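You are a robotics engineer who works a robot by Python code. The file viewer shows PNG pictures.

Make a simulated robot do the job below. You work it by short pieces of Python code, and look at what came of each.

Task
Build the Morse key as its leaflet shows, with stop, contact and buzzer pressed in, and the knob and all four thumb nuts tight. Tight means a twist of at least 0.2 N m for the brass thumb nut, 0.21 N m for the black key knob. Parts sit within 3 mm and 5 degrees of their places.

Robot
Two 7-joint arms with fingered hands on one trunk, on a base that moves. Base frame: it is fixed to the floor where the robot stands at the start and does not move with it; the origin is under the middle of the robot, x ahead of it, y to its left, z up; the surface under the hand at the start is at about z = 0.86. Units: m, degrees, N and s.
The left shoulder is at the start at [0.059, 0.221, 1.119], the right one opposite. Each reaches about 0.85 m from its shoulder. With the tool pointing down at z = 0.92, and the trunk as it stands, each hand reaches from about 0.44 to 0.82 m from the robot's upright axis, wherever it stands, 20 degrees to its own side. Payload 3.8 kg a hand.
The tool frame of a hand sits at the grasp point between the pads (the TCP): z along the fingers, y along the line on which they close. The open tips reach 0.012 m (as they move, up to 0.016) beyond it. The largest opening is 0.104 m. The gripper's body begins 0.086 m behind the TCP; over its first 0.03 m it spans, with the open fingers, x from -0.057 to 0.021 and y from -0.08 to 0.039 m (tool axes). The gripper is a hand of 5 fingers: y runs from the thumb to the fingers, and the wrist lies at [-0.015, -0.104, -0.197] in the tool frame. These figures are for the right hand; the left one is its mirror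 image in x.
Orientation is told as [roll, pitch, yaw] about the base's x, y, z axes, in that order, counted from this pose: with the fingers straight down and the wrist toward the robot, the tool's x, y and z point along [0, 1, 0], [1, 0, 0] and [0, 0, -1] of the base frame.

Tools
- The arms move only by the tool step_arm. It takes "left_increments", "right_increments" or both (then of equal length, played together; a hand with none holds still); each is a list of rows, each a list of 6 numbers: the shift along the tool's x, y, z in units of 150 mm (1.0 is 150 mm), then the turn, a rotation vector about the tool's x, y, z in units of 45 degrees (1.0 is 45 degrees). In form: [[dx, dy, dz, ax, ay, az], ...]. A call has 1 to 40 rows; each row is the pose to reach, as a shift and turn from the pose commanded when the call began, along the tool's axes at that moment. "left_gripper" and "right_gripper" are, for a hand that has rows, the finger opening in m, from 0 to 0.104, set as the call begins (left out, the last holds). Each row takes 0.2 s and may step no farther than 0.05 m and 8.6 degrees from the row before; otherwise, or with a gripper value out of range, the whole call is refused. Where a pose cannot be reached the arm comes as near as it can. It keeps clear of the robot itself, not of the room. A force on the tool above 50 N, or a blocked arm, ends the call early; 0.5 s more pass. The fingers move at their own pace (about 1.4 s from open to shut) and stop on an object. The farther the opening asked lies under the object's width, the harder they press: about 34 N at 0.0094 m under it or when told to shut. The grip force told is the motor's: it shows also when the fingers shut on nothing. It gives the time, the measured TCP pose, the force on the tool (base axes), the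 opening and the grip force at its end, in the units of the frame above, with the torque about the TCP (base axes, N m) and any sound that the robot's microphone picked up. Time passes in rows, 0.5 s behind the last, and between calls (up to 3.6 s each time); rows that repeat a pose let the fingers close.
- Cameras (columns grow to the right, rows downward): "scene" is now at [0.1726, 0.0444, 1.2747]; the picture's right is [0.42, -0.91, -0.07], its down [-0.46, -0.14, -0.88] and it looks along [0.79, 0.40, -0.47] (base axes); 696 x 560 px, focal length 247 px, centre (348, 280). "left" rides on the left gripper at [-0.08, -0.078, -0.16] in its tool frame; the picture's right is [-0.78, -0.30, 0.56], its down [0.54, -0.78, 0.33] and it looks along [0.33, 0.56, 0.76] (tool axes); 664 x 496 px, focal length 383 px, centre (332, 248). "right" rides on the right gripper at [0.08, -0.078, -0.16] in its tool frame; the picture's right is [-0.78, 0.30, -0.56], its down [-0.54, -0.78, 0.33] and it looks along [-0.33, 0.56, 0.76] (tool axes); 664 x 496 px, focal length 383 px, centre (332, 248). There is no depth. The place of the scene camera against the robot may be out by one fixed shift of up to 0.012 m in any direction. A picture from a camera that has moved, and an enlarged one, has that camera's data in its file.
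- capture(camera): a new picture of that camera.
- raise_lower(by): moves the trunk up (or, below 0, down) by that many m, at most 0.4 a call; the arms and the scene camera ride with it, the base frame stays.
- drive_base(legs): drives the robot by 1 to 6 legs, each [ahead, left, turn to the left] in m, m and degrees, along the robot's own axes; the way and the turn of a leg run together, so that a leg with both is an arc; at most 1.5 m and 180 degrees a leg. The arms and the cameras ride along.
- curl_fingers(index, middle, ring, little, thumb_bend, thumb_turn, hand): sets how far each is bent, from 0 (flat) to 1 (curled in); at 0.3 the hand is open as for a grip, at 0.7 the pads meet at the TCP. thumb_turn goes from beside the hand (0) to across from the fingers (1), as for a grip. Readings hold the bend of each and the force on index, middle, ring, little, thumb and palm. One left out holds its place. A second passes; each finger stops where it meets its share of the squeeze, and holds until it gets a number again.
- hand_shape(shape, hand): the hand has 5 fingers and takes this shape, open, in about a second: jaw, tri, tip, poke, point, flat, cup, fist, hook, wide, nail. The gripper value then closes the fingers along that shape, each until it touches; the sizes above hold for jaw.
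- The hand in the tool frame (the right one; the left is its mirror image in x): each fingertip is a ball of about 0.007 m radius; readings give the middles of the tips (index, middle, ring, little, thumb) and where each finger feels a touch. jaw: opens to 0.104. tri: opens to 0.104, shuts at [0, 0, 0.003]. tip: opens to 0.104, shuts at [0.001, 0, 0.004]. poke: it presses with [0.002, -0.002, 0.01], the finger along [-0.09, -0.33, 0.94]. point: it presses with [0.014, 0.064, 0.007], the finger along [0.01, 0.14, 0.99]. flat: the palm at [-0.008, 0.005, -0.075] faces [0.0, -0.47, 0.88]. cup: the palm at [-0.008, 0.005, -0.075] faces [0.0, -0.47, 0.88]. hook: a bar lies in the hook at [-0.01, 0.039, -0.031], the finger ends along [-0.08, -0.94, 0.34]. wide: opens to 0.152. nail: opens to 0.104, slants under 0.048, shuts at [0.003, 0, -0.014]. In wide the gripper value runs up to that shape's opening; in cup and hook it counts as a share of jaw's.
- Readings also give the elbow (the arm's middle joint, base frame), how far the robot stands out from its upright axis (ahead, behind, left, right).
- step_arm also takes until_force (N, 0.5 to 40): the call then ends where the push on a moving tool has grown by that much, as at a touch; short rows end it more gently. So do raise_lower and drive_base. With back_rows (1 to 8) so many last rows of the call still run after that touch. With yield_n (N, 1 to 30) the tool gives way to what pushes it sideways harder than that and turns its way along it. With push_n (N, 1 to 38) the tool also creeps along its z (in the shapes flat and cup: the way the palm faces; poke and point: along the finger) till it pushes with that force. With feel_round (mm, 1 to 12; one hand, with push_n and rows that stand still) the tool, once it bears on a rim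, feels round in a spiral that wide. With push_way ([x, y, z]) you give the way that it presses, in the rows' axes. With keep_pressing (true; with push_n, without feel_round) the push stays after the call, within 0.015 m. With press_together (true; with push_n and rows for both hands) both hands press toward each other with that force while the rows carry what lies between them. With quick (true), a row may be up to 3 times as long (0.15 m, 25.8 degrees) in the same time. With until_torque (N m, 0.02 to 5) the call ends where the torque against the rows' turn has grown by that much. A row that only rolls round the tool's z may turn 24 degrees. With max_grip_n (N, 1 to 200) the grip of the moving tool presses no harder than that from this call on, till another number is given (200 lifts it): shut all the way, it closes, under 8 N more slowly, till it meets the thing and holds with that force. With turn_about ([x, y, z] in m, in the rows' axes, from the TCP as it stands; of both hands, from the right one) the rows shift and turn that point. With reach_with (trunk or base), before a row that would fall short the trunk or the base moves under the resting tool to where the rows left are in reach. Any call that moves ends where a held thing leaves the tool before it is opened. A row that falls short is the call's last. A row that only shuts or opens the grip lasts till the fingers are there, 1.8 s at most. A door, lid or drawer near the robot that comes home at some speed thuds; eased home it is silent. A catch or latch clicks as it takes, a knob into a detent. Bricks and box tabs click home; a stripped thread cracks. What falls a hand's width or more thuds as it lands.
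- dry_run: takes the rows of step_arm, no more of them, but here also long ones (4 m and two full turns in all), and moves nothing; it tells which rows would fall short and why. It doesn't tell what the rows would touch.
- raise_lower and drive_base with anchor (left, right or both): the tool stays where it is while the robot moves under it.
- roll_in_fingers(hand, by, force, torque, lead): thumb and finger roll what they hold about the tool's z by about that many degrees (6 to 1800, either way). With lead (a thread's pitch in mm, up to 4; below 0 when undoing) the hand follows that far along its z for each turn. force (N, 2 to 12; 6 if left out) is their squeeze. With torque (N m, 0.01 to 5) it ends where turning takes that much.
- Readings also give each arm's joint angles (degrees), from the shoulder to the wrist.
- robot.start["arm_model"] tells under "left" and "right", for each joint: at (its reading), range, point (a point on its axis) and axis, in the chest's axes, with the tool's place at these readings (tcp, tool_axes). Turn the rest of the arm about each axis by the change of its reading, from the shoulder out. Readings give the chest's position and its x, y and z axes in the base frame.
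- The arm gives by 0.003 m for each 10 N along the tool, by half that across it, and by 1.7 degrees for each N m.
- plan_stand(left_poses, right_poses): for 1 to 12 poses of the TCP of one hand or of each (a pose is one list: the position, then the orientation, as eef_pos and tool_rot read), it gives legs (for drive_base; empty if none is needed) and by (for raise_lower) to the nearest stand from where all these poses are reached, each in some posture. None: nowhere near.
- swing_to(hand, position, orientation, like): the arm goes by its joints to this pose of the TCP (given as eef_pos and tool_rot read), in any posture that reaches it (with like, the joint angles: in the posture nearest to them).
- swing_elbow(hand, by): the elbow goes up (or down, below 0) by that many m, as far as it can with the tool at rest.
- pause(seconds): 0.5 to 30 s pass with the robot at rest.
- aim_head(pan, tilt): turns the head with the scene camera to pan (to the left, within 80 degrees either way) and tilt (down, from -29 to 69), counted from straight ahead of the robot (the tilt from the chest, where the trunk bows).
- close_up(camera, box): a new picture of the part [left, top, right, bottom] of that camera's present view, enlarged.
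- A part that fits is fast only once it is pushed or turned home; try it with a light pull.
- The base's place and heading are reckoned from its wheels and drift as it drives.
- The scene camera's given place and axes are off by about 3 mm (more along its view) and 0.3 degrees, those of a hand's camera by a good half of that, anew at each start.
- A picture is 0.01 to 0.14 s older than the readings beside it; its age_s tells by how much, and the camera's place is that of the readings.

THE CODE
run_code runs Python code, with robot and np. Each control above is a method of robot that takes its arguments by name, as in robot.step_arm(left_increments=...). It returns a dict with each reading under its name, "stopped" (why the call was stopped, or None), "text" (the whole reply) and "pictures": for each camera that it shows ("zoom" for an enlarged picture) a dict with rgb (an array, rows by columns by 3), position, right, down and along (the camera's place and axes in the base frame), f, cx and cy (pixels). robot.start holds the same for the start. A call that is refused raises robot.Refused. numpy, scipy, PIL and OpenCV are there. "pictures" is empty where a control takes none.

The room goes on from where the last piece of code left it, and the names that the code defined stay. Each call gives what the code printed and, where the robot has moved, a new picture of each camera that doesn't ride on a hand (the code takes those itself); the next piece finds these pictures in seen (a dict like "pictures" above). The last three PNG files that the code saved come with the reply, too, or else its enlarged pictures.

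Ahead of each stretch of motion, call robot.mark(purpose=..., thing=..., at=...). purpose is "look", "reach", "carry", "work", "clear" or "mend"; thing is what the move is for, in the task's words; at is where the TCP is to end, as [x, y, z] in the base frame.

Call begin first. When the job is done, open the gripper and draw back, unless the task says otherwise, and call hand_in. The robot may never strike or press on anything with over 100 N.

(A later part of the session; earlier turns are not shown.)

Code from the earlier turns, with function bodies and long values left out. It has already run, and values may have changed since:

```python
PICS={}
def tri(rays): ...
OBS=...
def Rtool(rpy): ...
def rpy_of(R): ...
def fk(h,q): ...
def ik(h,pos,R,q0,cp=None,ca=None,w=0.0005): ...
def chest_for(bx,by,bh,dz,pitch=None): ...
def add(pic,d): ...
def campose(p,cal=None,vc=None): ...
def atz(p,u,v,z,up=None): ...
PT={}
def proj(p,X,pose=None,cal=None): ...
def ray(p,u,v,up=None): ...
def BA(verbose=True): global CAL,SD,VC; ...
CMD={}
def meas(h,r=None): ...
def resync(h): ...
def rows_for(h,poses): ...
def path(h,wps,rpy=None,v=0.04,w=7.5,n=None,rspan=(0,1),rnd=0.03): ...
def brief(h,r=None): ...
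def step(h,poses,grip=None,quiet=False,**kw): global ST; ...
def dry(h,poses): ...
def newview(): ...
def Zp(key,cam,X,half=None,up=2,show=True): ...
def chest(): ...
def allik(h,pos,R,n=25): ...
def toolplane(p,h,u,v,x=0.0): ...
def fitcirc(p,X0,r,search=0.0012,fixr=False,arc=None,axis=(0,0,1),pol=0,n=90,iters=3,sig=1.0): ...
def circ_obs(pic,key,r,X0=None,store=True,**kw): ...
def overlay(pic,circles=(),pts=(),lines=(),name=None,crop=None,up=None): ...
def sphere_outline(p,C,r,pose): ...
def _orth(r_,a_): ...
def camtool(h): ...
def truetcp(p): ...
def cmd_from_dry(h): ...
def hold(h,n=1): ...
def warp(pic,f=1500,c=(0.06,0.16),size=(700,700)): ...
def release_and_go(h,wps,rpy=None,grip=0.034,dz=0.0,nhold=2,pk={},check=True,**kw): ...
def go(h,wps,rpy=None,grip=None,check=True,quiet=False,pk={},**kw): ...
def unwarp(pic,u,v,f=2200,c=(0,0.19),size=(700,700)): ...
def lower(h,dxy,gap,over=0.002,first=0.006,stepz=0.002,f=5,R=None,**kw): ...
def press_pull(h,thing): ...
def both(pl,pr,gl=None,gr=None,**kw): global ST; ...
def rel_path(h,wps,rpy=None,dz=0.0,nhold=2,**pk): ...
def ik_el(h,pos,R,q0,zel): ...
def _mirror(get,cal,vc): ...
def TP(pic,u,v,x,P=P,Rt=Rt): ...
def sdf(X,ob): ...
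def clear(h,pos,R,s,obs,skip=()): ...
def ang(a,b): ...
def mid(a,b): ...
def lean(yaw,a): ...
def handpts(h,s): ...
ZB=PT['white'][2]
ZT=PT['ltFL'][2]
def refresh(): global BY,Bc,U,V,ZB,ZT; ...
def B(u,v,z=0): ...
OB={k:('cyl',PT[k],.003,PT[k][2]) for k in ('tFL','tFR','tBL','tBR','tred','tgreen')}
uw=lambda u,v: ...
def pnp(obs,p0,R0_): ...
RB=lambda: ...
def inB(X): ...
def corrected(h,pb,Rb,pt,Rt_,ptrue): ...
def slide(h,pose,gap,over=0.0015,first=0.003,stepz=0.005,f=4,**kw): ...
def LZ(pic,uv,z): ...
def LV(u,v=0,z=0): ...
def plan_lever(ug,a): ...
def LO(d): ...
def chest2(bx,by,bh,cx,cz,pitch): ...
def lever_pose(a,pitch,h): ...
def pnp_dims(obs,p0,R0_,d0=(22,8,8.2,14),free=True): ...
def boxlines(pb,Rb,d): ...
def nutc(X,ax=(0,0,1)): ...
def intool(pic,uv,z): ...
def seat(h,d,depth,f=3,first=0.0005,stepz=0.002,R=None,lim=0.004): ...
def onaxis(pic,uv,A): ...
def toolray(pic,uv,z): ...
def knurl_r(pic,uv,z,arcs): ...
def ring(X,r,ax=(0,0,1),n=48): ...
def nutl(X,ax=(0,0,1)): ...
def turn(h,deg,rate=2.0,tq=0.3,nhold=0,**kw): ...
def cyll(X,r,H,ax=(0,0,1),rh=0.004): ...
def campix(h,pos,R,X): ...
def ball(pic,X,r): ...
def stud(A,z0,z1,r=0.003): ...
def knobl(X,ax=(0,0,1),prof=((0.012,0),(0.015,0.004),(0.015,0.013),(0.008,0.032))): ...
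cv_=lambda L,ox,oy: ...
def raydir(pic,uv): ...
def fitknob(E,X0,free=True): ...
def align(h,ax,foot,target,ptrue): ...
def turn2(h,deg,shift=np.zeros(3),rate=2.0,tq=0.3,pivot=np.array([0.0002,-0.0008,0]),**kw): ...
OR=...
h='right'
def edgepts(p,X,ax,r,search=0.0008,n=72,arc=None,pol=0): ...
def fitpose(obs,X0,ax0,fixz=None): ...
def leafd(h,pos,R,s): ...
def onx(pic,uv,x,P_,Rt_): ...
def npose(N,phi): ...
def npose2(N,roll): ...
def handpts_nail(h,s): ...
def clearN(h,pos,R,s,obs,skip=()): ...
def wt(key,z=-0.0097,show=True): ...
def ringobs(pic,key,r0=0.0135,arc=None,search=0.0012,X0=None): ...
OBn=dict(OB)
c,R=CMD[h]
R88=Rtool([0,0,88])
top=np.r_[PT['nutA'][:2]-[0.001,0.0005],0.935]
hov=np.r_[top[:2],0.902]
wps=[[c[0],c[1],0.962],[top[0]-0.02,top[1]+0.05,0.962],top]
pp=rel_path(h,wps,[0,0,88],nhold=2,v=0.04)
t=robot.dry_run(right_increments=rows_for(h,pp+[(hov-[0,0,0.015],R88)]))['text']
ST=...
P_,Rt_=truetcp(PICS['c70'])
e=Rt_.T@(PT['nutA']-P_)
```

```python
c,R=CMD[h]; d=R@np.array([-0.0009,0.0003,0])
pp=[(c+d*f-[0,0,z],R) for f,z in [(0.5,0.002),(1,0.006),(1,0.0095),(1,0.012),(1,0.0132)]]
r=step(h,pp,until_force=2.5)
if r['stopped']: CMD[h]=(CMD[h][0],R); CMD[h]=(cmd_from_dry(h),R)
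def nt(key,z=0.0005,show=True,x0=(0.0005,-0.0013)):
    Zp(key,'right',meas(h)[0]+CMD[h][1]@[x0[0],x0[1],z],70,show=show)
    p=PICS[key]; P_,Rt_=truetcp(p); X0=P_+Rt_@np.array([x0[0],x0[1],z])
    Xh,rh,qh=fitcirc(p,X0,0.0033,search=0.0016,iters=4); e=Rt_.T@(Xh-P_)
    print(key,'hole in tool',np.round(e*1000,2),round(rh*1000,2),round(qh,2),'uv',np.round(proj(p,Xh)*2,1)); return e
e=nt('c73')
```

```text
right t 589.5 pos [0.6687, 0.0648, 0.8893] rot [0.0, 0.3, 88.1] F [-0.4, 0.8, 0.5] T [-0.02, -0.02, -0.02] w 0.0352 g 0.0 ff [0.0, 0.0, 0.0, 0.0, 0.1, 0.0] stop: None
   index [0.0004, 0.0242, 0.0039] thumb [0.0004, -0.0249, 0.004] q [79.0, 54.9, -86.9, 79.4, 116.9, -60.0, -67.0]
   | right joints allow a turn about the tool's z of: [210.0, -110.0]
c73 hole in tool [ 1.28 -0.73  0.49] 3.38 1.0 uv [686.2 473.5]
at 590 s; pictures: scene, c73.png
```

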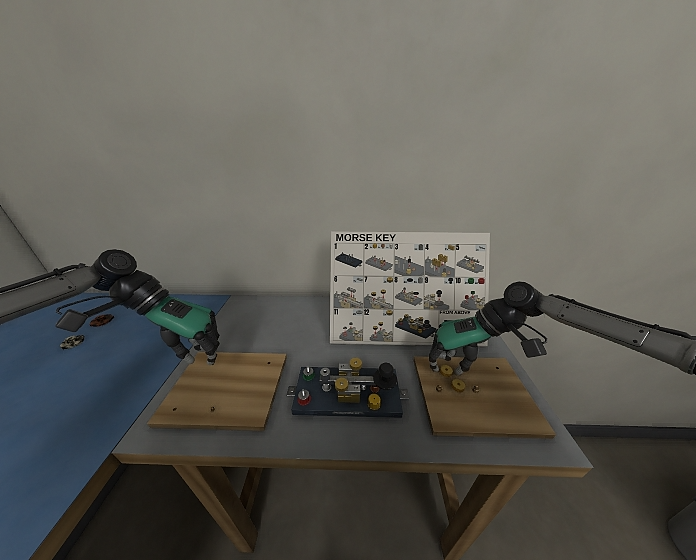

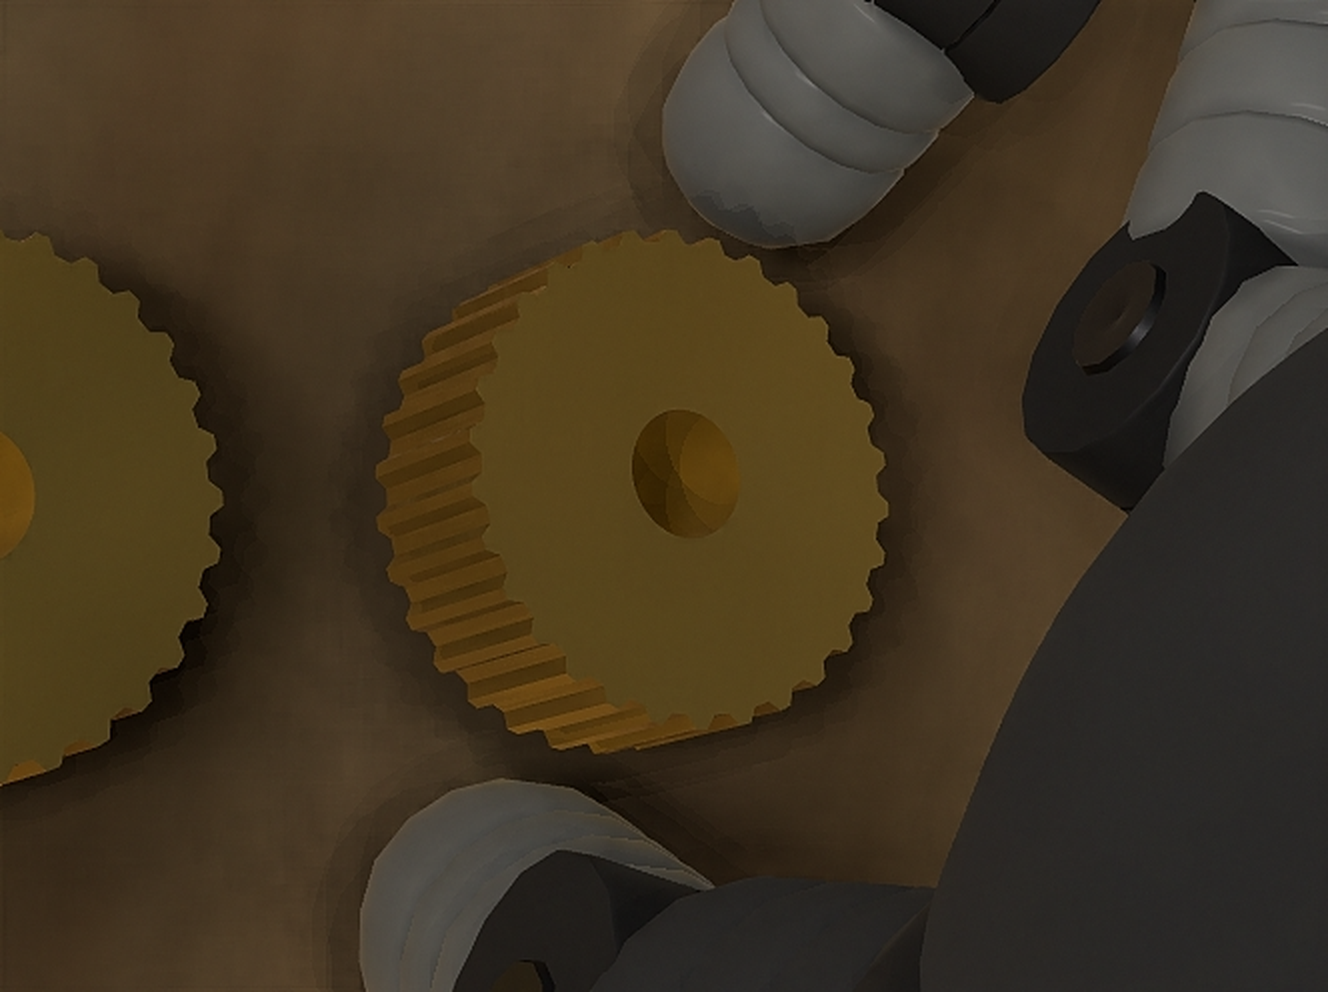

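```python
r=step(h,hold(h),grip=0.012,max_grip_n=10)
e=nt('c74',show=False)
robot.mark(purpose='carry',thing='third thumb nut',at=list(map(float,PT['tgreen']+[0,0,0.003])))
c,R=CMD[h]
r=step(h,[(c+[0,0,z],R) for z in (0.0015,0.004,0.007)])
e=nt('c75')
ST=robot.pause(seconds=1.0)
e=nt('c76',show=False); brief(h)
```

```text
right t 590.6 pos [0.6687, 0.0647, 0.8891] rot [0.0, 0.3, 88.1] F [-0.2, -0.1, 0.0] T [0.01, 0.02, -0.03] w 0.0229 g 10.3 ff [7.8, 0.0, 0.0, 0.0, 7.5, 0.1] stop: None
   index [0.0002, 0.0168, 0.004] thumb [0.0002, -0.0179, 0.0022] q [79.0, 54.9, -86.9, 79.4, 116.9, -60.0, -67.0]
   | left_mean force: [0.0, 0.16, 0.11]
   | right_mean force: [-0.15, 0.25, -0.1]
   | right_touch: [[0.0009, 0.0132, 0.003], -, -, -, [-0.0007, -0.0116, 0.0021]]
   | right joints allow a turn about the tool's z of: [210.0, -110.0]
c74 hole in tool [ 1.06 -0.82  0.5 ] 3.38 1.0 uv [690.1 477. ]
right t 591.6 pos [0.6692, 0.0645, 0.8951] rot [0.0, 0.3, 88.1] F [0.2, 0.1, -0.6] T [-0.01, -0.02, 0.01] w 0.0229 g 9.5 ff [7.6, 0.0, 0.0, 0.0, 7.6, 0.0] stop: None
   index [0.0, 0.0181, 0.0044] thumb [0.0002, -0.0179, 0.0022] q [79.5, 55.2, -86.7, 80.0, 116.8, -60.5, -66.2]
   | right_touch: [[0.0014, 0.0134, 0.0035], -, -, -, [-0.0017, -0.0118, 0.0018]]
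   | right joints allow a turn about the tool's z of: [210.0, -110.0]
c75 hole in tool [ 1.05 -0.81  0.5 ] 3.38 1.0 uv [670.2 469.3]
c76 hole in tool [ 1.05 -0.81  0.5 ] 3.38 1.0 uv [670.2 469.3]
right t 592.6 pos [0.6691, 0.0644, 0.895] rot [0.0, 0.3, 88.1] F [0.8, 0.5, 0.5] T [0.02, -0.01, -0.02] w 0.0229 g 9.7 ff [7.7, 0.0, 0.0, 0.0, 7.6, 0.0] stop: None
   index [0.0, 0.0181, 0.0044] thumb [0.0002, -0.0179, 0.0022] q [79.5, 55.2, -86.7, 80.0, 116.8, -60.5, -66.3]
   | left_mean force: [-0.29, 0.06, 0.01]
   | right_mean force: [0.28, 0.01, -0.35]
   | right_touch: [[0.0012, 0.0137, 0.0033], -, -, -, [-0.002, -0.0123, 0.0023]]
at 593 s; pictures: scene, c75.png
```

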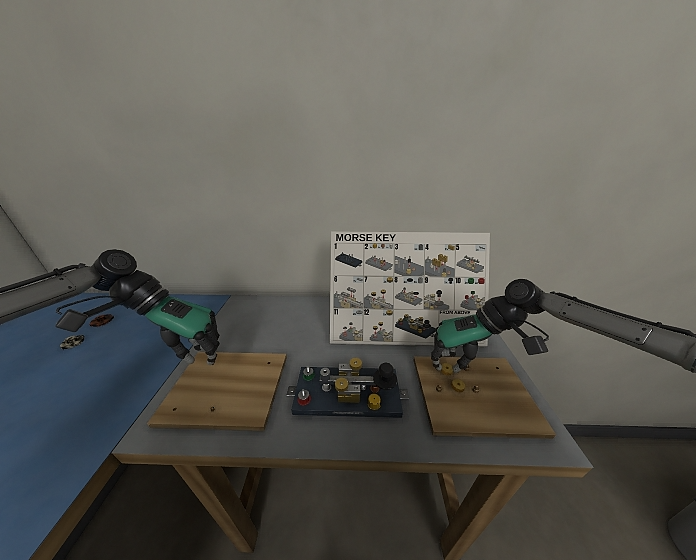

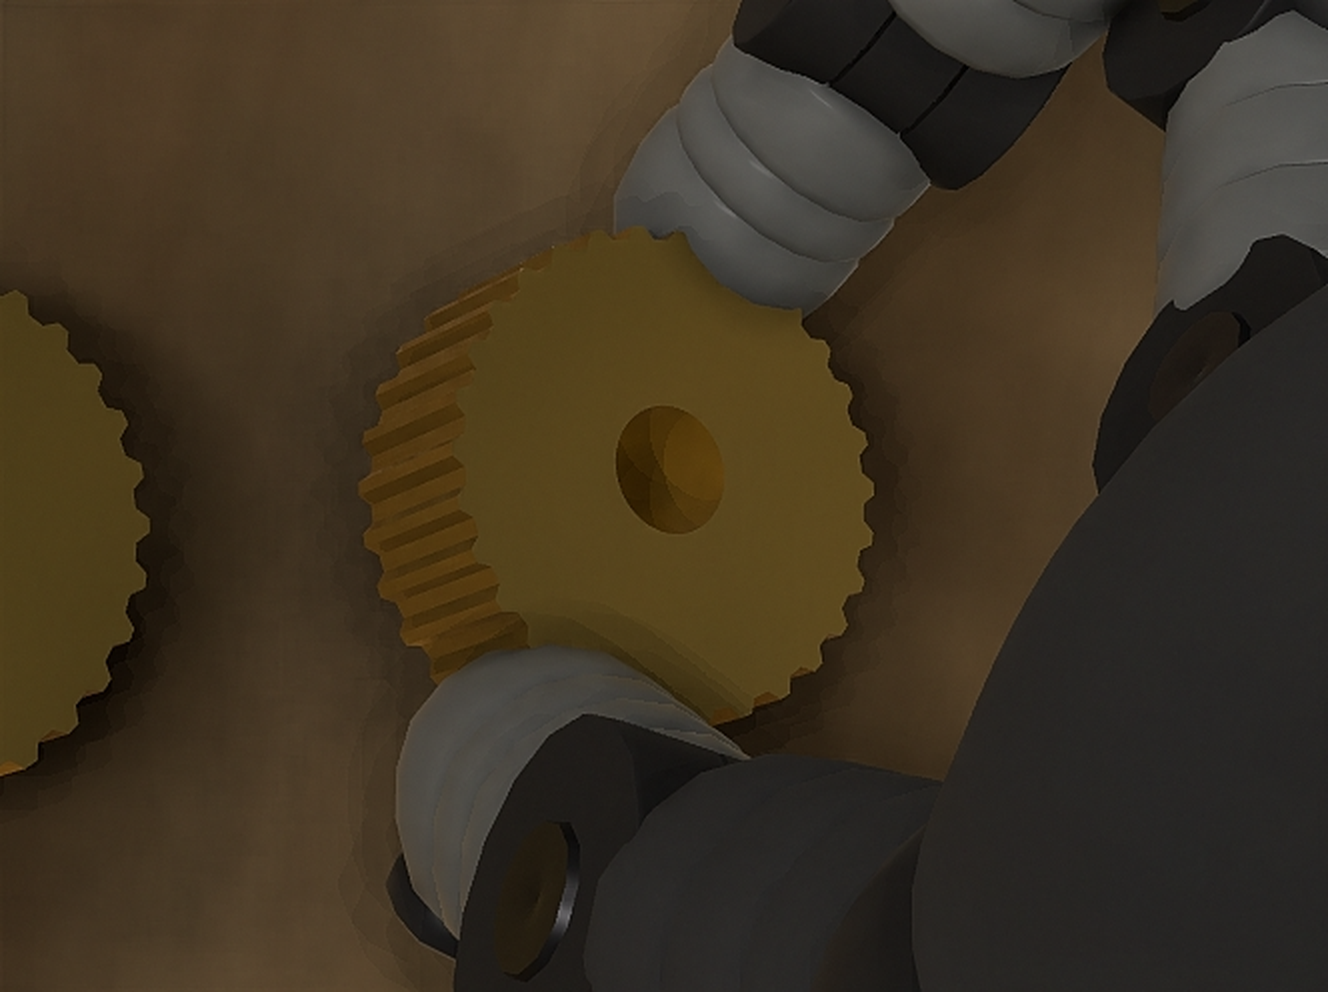

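```python
NT=np.array([0.0010,-0.0008,0.0005]); c,R=CMD[h]
for Y in (130,127,124,120):
    Rg=Rtool([0,0,Y])
    tgt=np.r_[PT['tgreen'][:2],PT['tgreen'][2]+0.0137+0.005]-Rg@NT+np.array([-0.0005,-0.0012,0.0005])
    wps=[[c[0],c[1],0.965],[c[0]-0.008,c[1]+0.06,0.974],[tgt[0],tgt[1],0.974],tgt]
    pk=dict(v=0.032,rspan=(0.2,0.9)); pp=path(h,wps,[0,0,Y],**pk)
    ext=[(tgt-[0,0,0.02],Rg),(tgt-[0,0,0.02],Rtool([0,0,Y+4])),(tgt-[0,0,0.02],Rtool([0,0,85]))]
    t=robot.dry_run(right_increments=rows_for(h,pp+ext))['text']; print(Y,len(pp),t[:160].replace('\n',' | '))
    if t.startswith('every row'): break
print(min(clear(h,p_,R_,0.018,OB) for p_,R_ in pp),min(leafd(h,p_,R_,0.018) for p_,R_ in pp))
print(min((sdf(np.array([p_+R_@(NT+[0,0,0.0137])]),('cyl',o[1],o[2]+0.013,o[3]))[0],k) for p_,R_ in pp[:-3] for k,o in OB.items() if o[0]=='cyl'))
```

```text
130 19 every row is in reach | right fingertips at the last pose, as now bent (base frame): [[0.615, 0.393, 0.902], [0.622, 0.373, 0.965], [0.638, 0.369, 0.972], [0.65, 
(np.float64(14.1), 'tgreen') (np.float64(73.7), 97)
(np.float64(0.019619151465313053), 'knob')
at 593 s; pictures: scene
```

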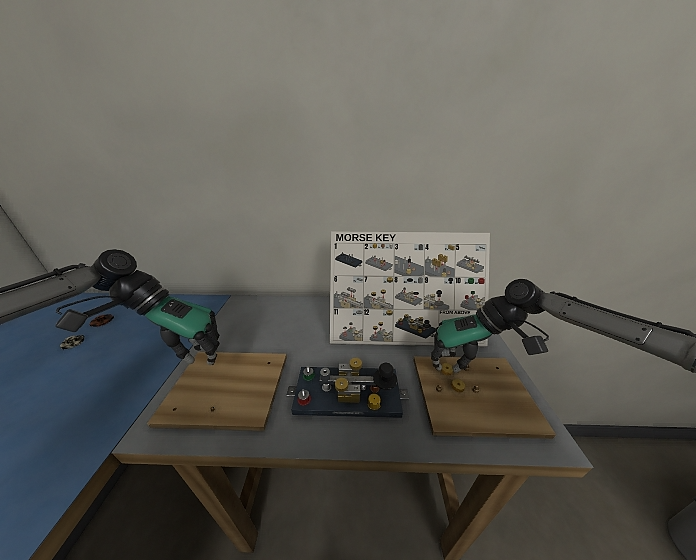

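```python
r=step(h,pp)
Zp('c77','right',PT['tgreen']+[0,0,0.005],120)
Zp('c78','left',PT['tgreen']+[0,0,0.005],None)
Zp('c79','scene',PT['tgreen']+[0,0,0.005],None)
print(ST['right_elbow'])
```

```text
right t 596.9 pos [0.6139, 0.3739, 0.9261] rot [0.2, 0.0, 129.9] F [0.7, -0.2, -0.3] T [-0.01, 0.0, 0.0] w 0.0228 g 10.4 ff [7.6, 0.0, 0.0, 0.1, 7.4, 0.0] stop: None
   index [0.0001, 0.0169, 0.0041] thumb [0.0002, -0.0179, 0.0022] q [85.4, -0.5, -87.6, 40.5, 119.1, -79.8, -85.3]
   | right_touch: [[0.0015, 0.0129, 0.0045], -, -, -, [-0.0009, -0.0121, 0.0021]]
   | right joints allow a turn about the tool's z of: [200.0, -10.0]
[0.4605, 0.0754, 1.1573]
at 597 s; pictures: scene, c77.png, c78.png, c79.png
```

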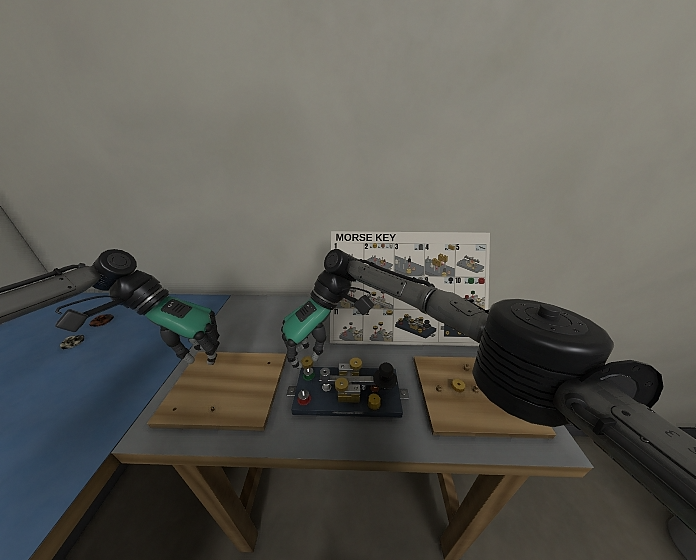

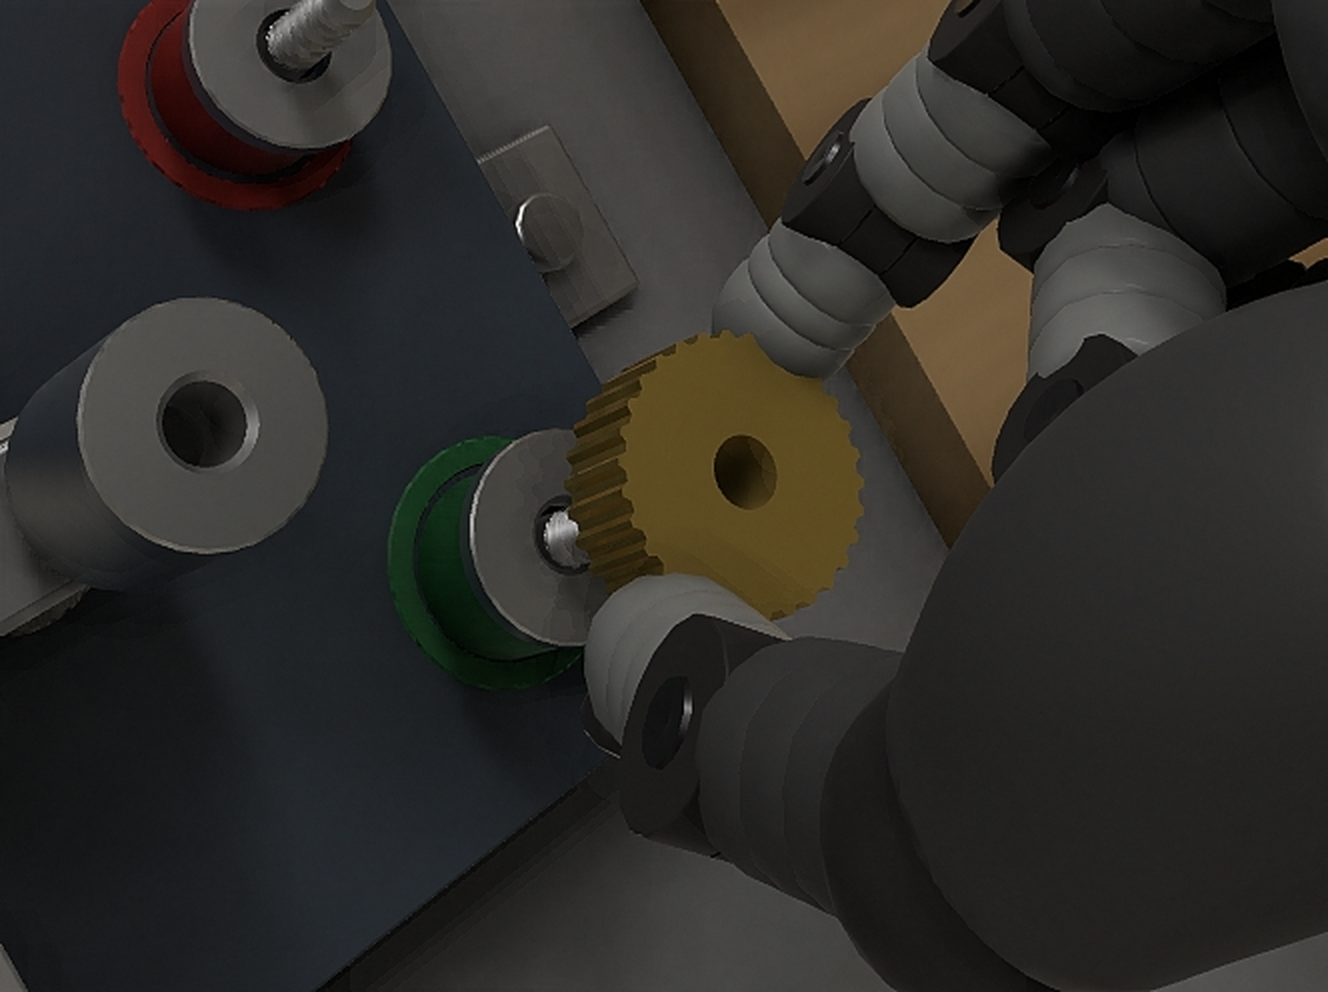

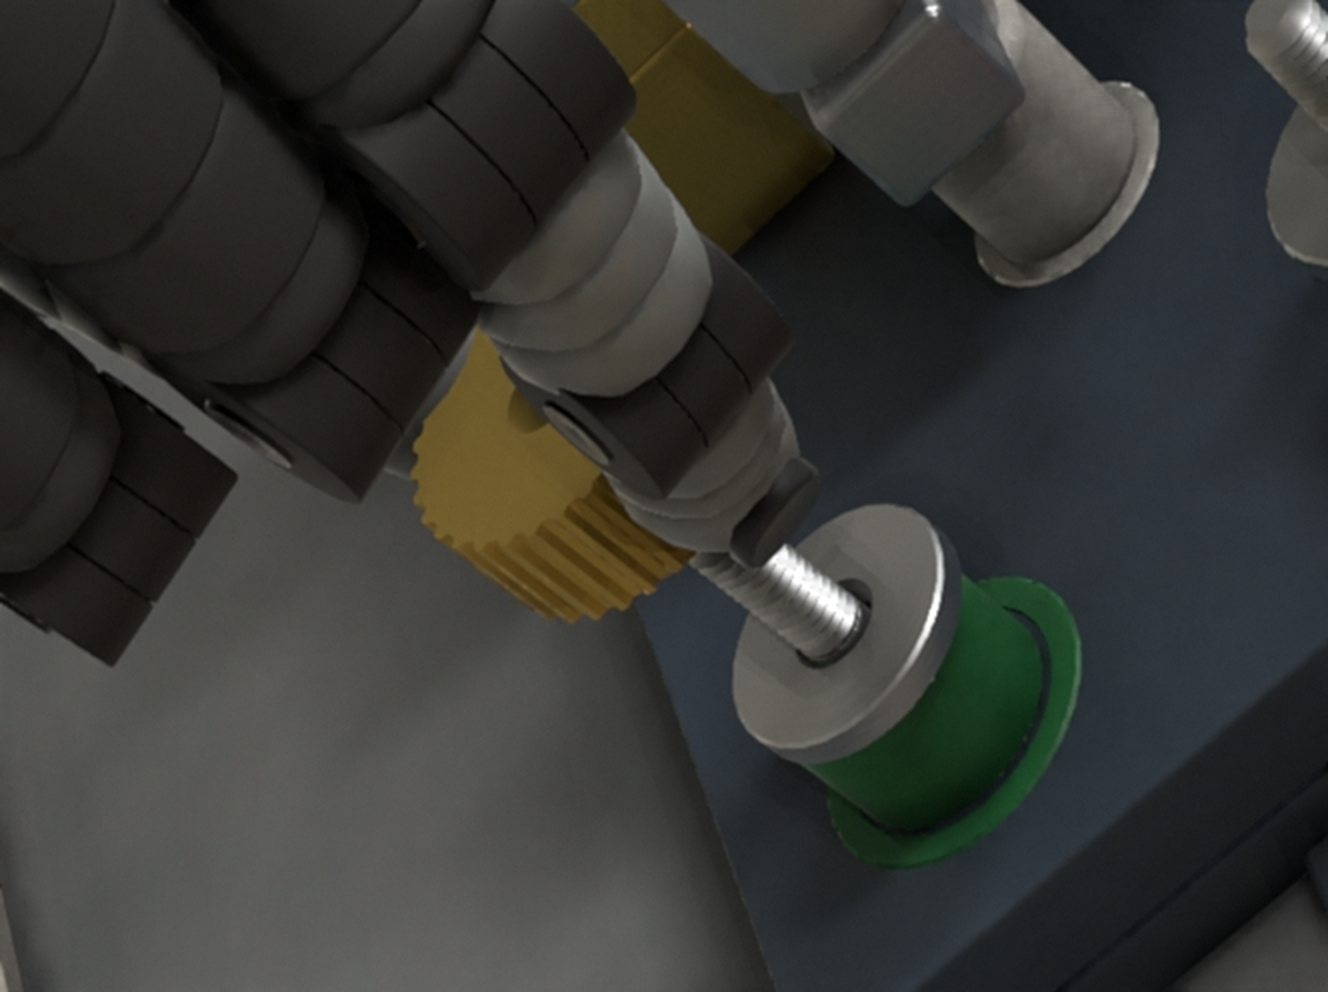

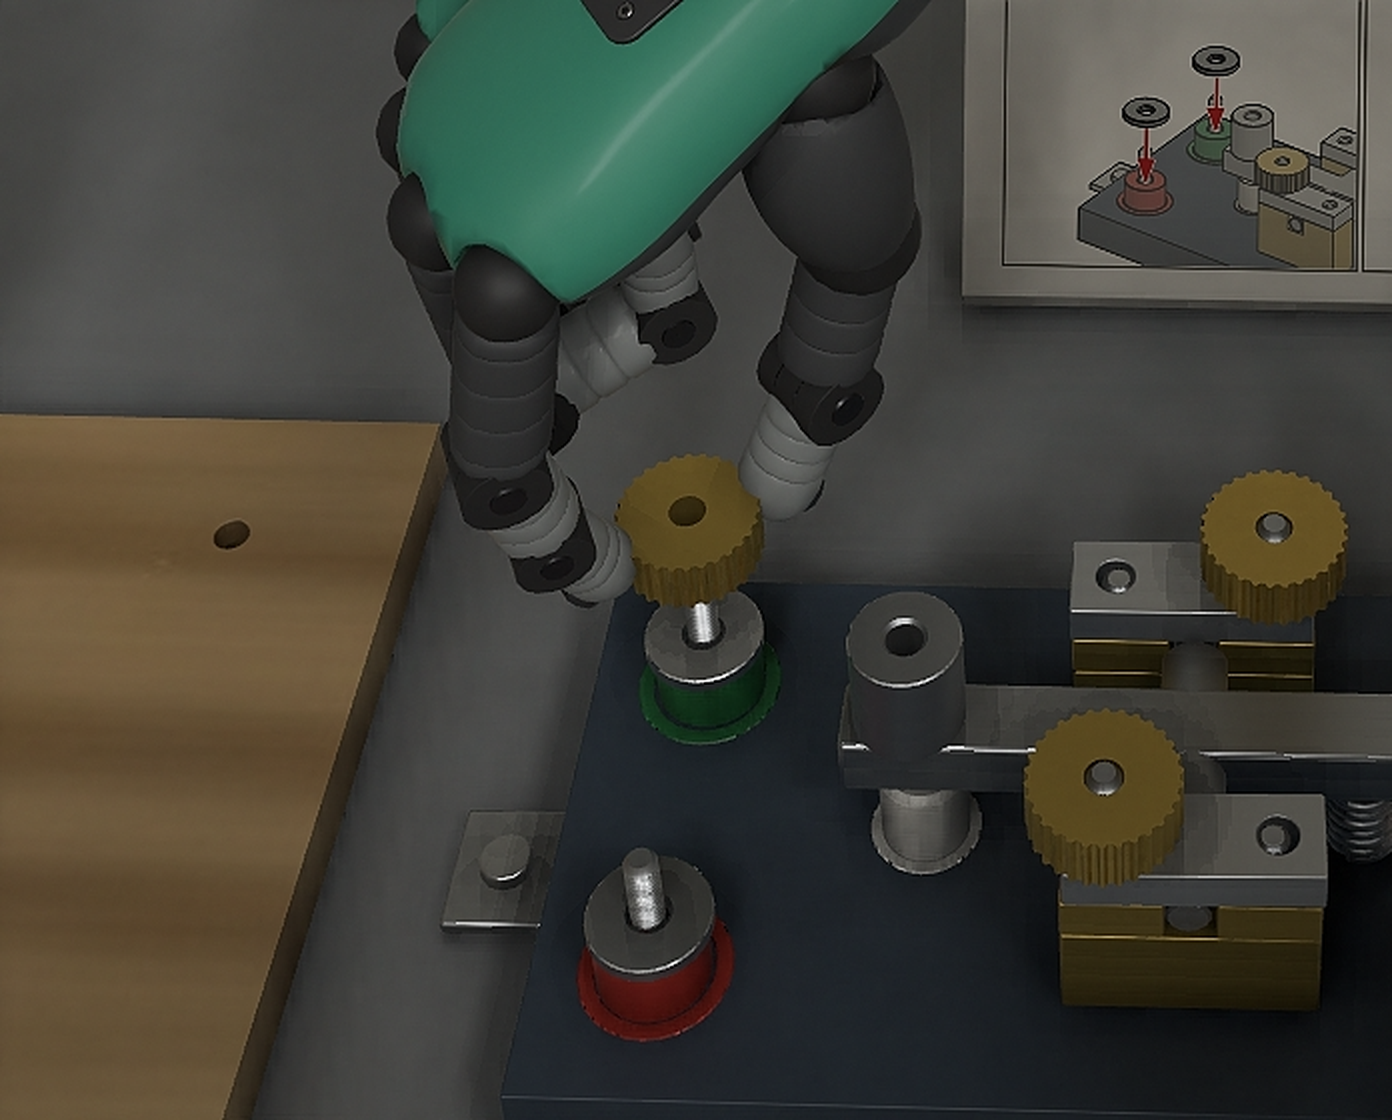

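```python
o1=ringobs('c77','green',arc=[(110,310)],X0=atz(PICS['c77'],503,563,PT['green'][2])); o1r=ringobs('c77','red',arc=[(170,350)],X0=atz(PICS['c77'],238,88,PT['red'][2]))
o2=ringobs('c78','green',arc=[(70,230)]); o3=ringobs('c79','green',arc=[(90,290)]); o4=ringobs('c79','red',arc=[(90,300)])
add('c77',{'green':o1}); add('c78',{'green':o2}); add('c79',{'green':o3,'red':o4,'tred':(640,859)})
X1=atz(PICS['c77'],745,472,0.926); X1,r_,q=fitcirc(PICS['c77'],X1,0.0034,search=0.0005); uv1=proj(PICS['c77'],X1)*2; print(uv1,r_,q)
OBS.pop('wr',None); PT['ng']=X1.copy(); add('c77',{'ng':tuple(uv1)}); add('c79',{'ng':(687,510)})
BA(False); refresh()
P_,Rt_=truetcp(PICS['c77']); print('tri',PT['ng']-PT['tgreen'],Rt_.T@(PT['ng']-P_),'tcp-cmd',P_-CMD[h][0])
L=[ring(PT['ng'],0.0128),ring(PT['ng'],0.0034),ring(PT['ng']-[0,0,0.010],0.0128)]
overlay('c77',lines=L,crop=(500,280,950,700)); overlay('c78',lines=L,pts=[PT['tgreen']],crop=(350,250,1000,750)); overlay('c79',lines=L,crop=(550,400,850,700))
```

```text
c77 green [1.02 0.42 0.  ] 13.5 0.66
c77 red [1.26 0.63 0.  ] 13.5 0.84
c78 green [ 0.27 -0.52  0.  ] 13.5 0.9
c79 green [ 0.15 -0.03  0.  ] 13.5 0.52
c79 red [ 0.02 -0.01  0.  ] 13.5 0.75
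[745.7473 472.1501] 0.0033099494351297924 1.0
tri [-0.0004  0.0002  0.0183] [ 0.0013 -0.0012 -0.0003] tcp-cmd [ 0.      0.0019 -0.0017]
at 597 s; pictures: c77_o.png, c78_o.png, c79_o.png
```

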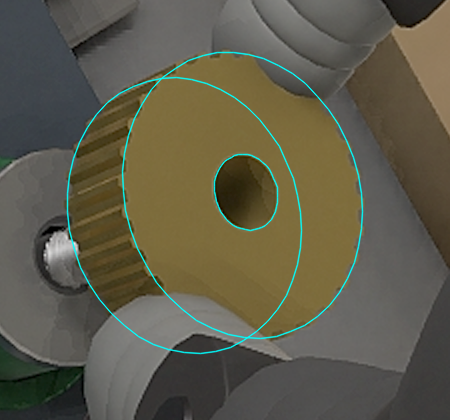

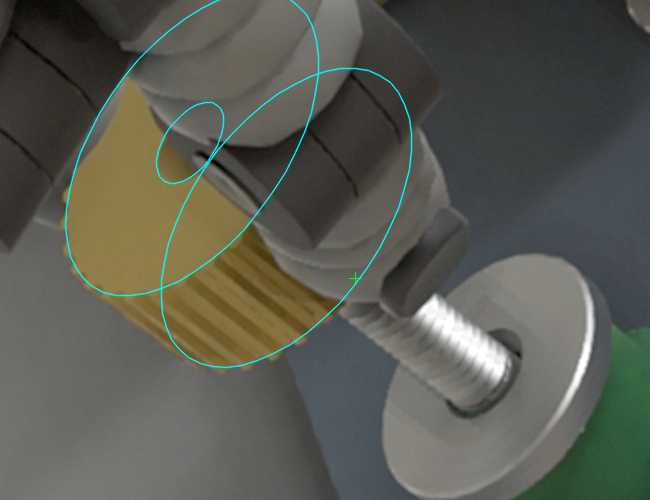

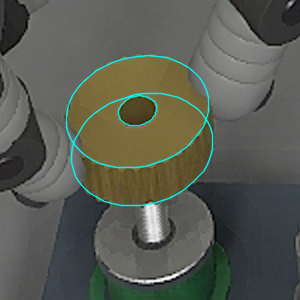

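```python
d=-(PT['ng']-PT['tgreen'])
r=seat(h,d,0.0175,f=3,first=0.001,stepz=0.002)
Zp('c80','right',PT['tgreen']+[0,0,0.0],100)
Zp('c81','left',PT['tgreen']+[0,0,-0.005],None)
```

```text
right t 599.7 pos [0.615, 0.3753, 0.9117] rot [0.2, 0.0, 129.9] F [-0.5, -1.1, 1.4] T [0.01, -0.02, 0.04] w 0.0228 g 9.4 ff [7.9, 0.0, 0.0, 0.0, 8.0, 0.0] stop: stopped in row 10 (right hand): the force on the tool changed by as much as was asked; the commanded pose now lies on the row's line, as far along as the tool got
   index [0.0001, 0.0169, 0.0041] thumb [0.0002, -0.0179, 0.0022] q [83.9, -1.6, -87.4, 38.3, 118.2, -79.4, -87.0]
   | right_touch: [[0.001, 0.0123, 0.0043], -, -, -, [-0.0011, -0.0134, 0.0016]]
   | right joints allow a turn about the tool's z of: [190.0, -10.0]
   | stopped in row 10 (right hand): the force on the tool changed by as much as was asked; the commanded pose now lies on the row's line, as far along as the tool got
cmd [0.6142 0.3752 0.911 ] went down mm 15.7
at 600 s; pictures: scene, c80.png, c81.png
```

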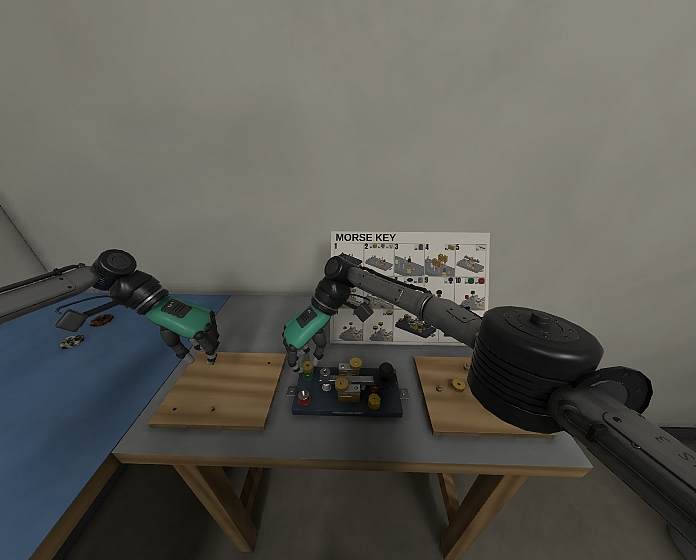

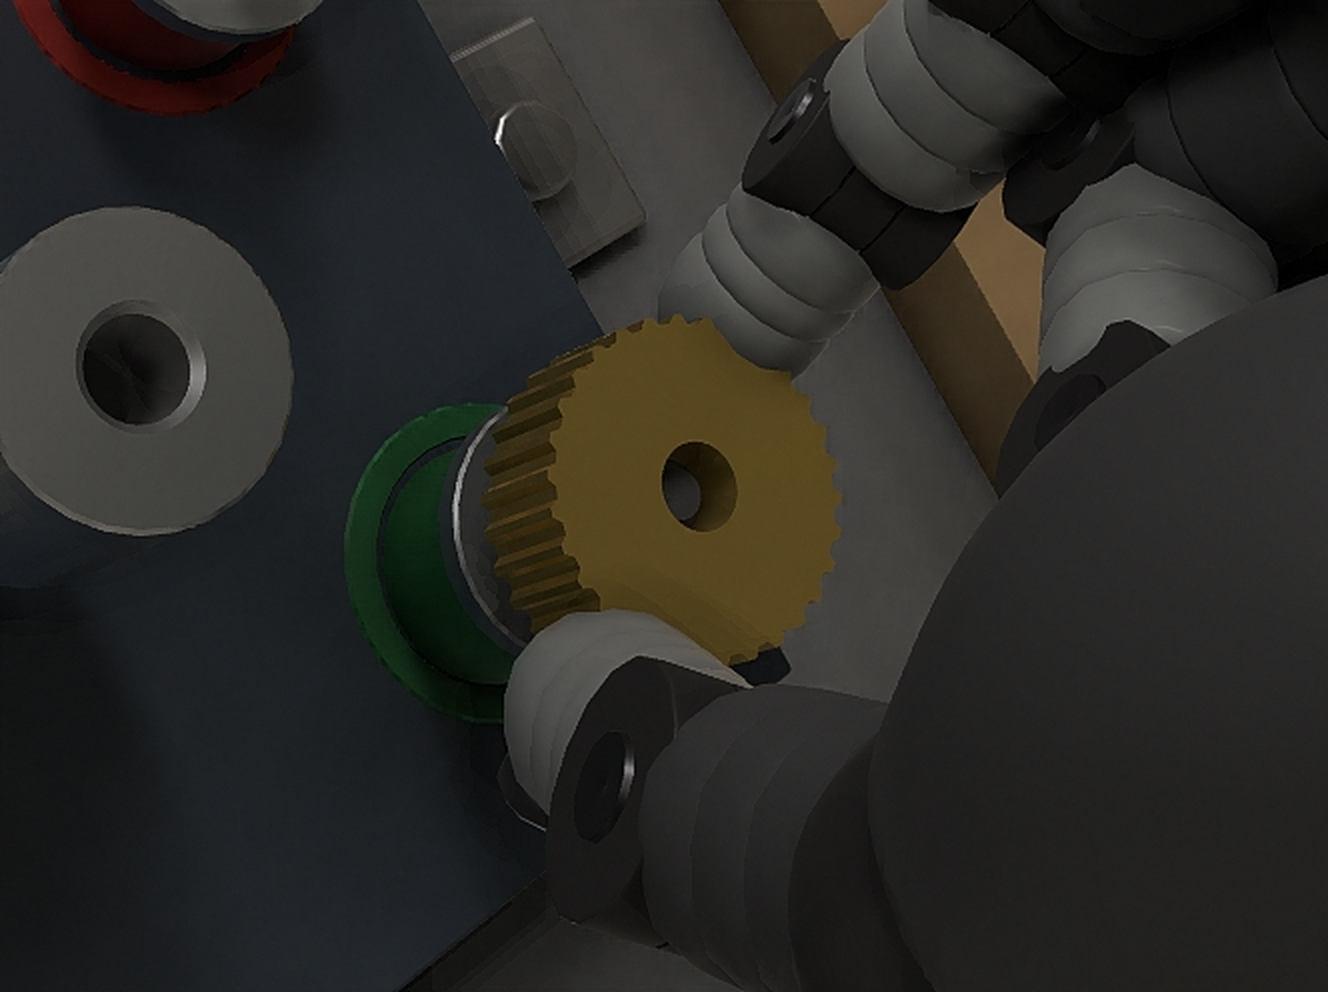

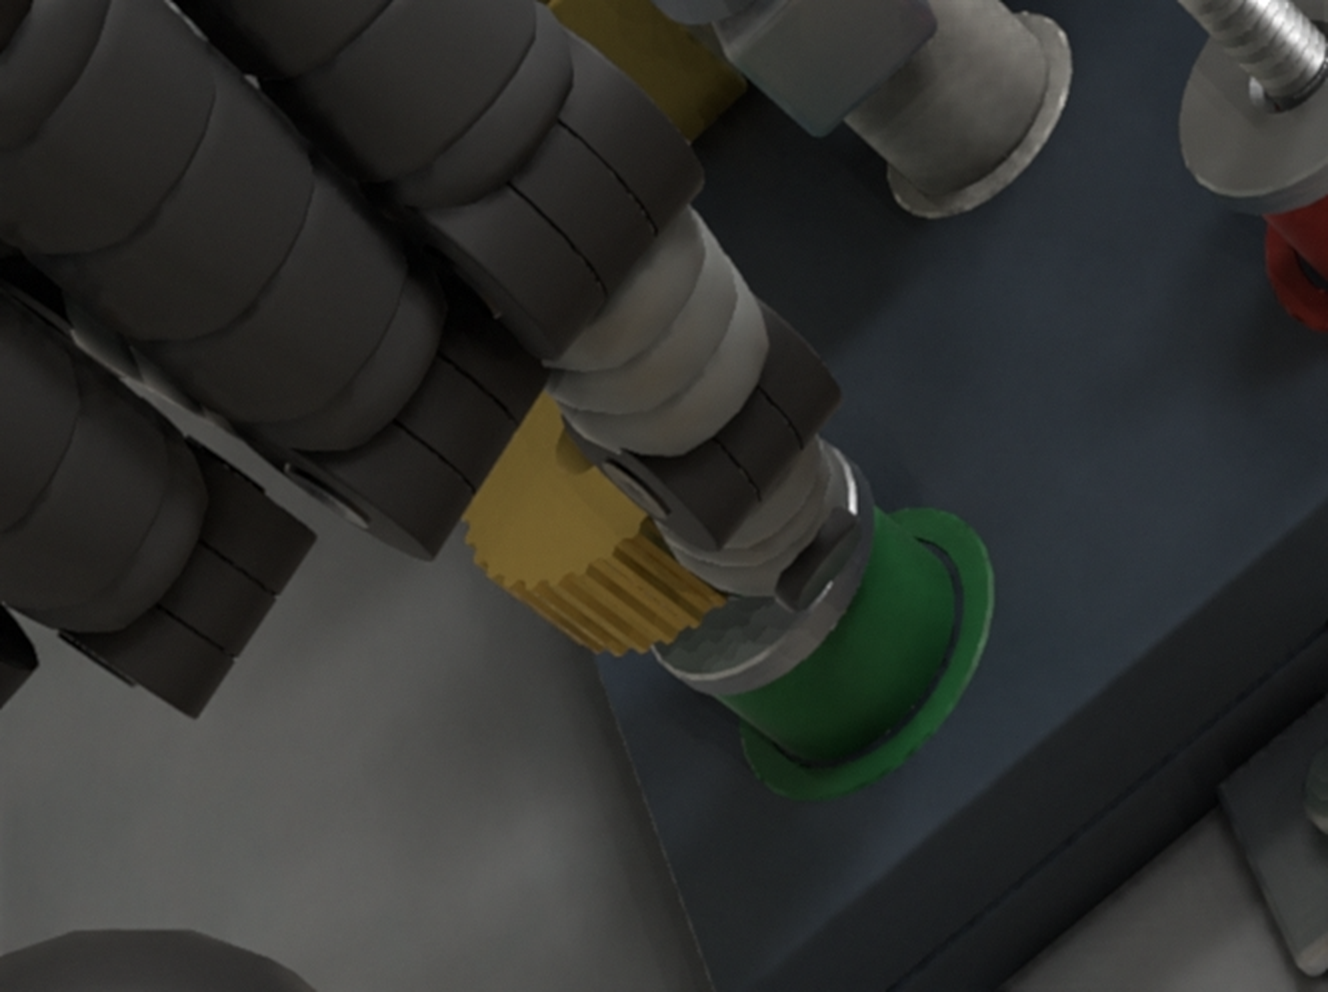

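```python
robot.mark(purpose='work',thing='thumb nut on the green post',at=list(map(float,np.r_[PT['tgreen'][:2],ZB+0.028])))
R=CMD[h][1]
r=robot.roll_in_fingers(hand='right',by=1500,lead=1.25,torque=0.06); ST=r; brief(h)
CMD[h]=(cmd_from_dry(h),R); print(CMD[h][0])
Zp('c82','right',PT['tgreen']+[0,0,0.0],100)
Zp('c83','left',PT['tgreen']+[0,0,-0.005],None)
Zp('c84','scene',PT['tgreen']+[0,0,-0.005],None)
```

```text
right t 653.2 pos [0.6136, 0.3761, 0.9066] rot [0.2, 0.0, 129.9] F [0.2, 0.1, -0.2] T [-0.01, -0.01, 0.02] w 0.0339 g 0.0 ff [0.0, 0.1, 0.1, 0.1, 0.0, 0.0] stop: the twist at the wrist rose to the torque asked for
   index [-0.0007, 0.0216, 0.004] thumb [0.0003, -0.0246, 0.0014] q [83.5, -1.8, -87.4, 38.0, 118.0, -79.1, -87.2]
   | fingers rolled: 1120.0
   | strokes: 27
[0.6139 0.3754 0.9068]
at 653 s; pictures: scene, c82.png, c83.png, c84.png
```

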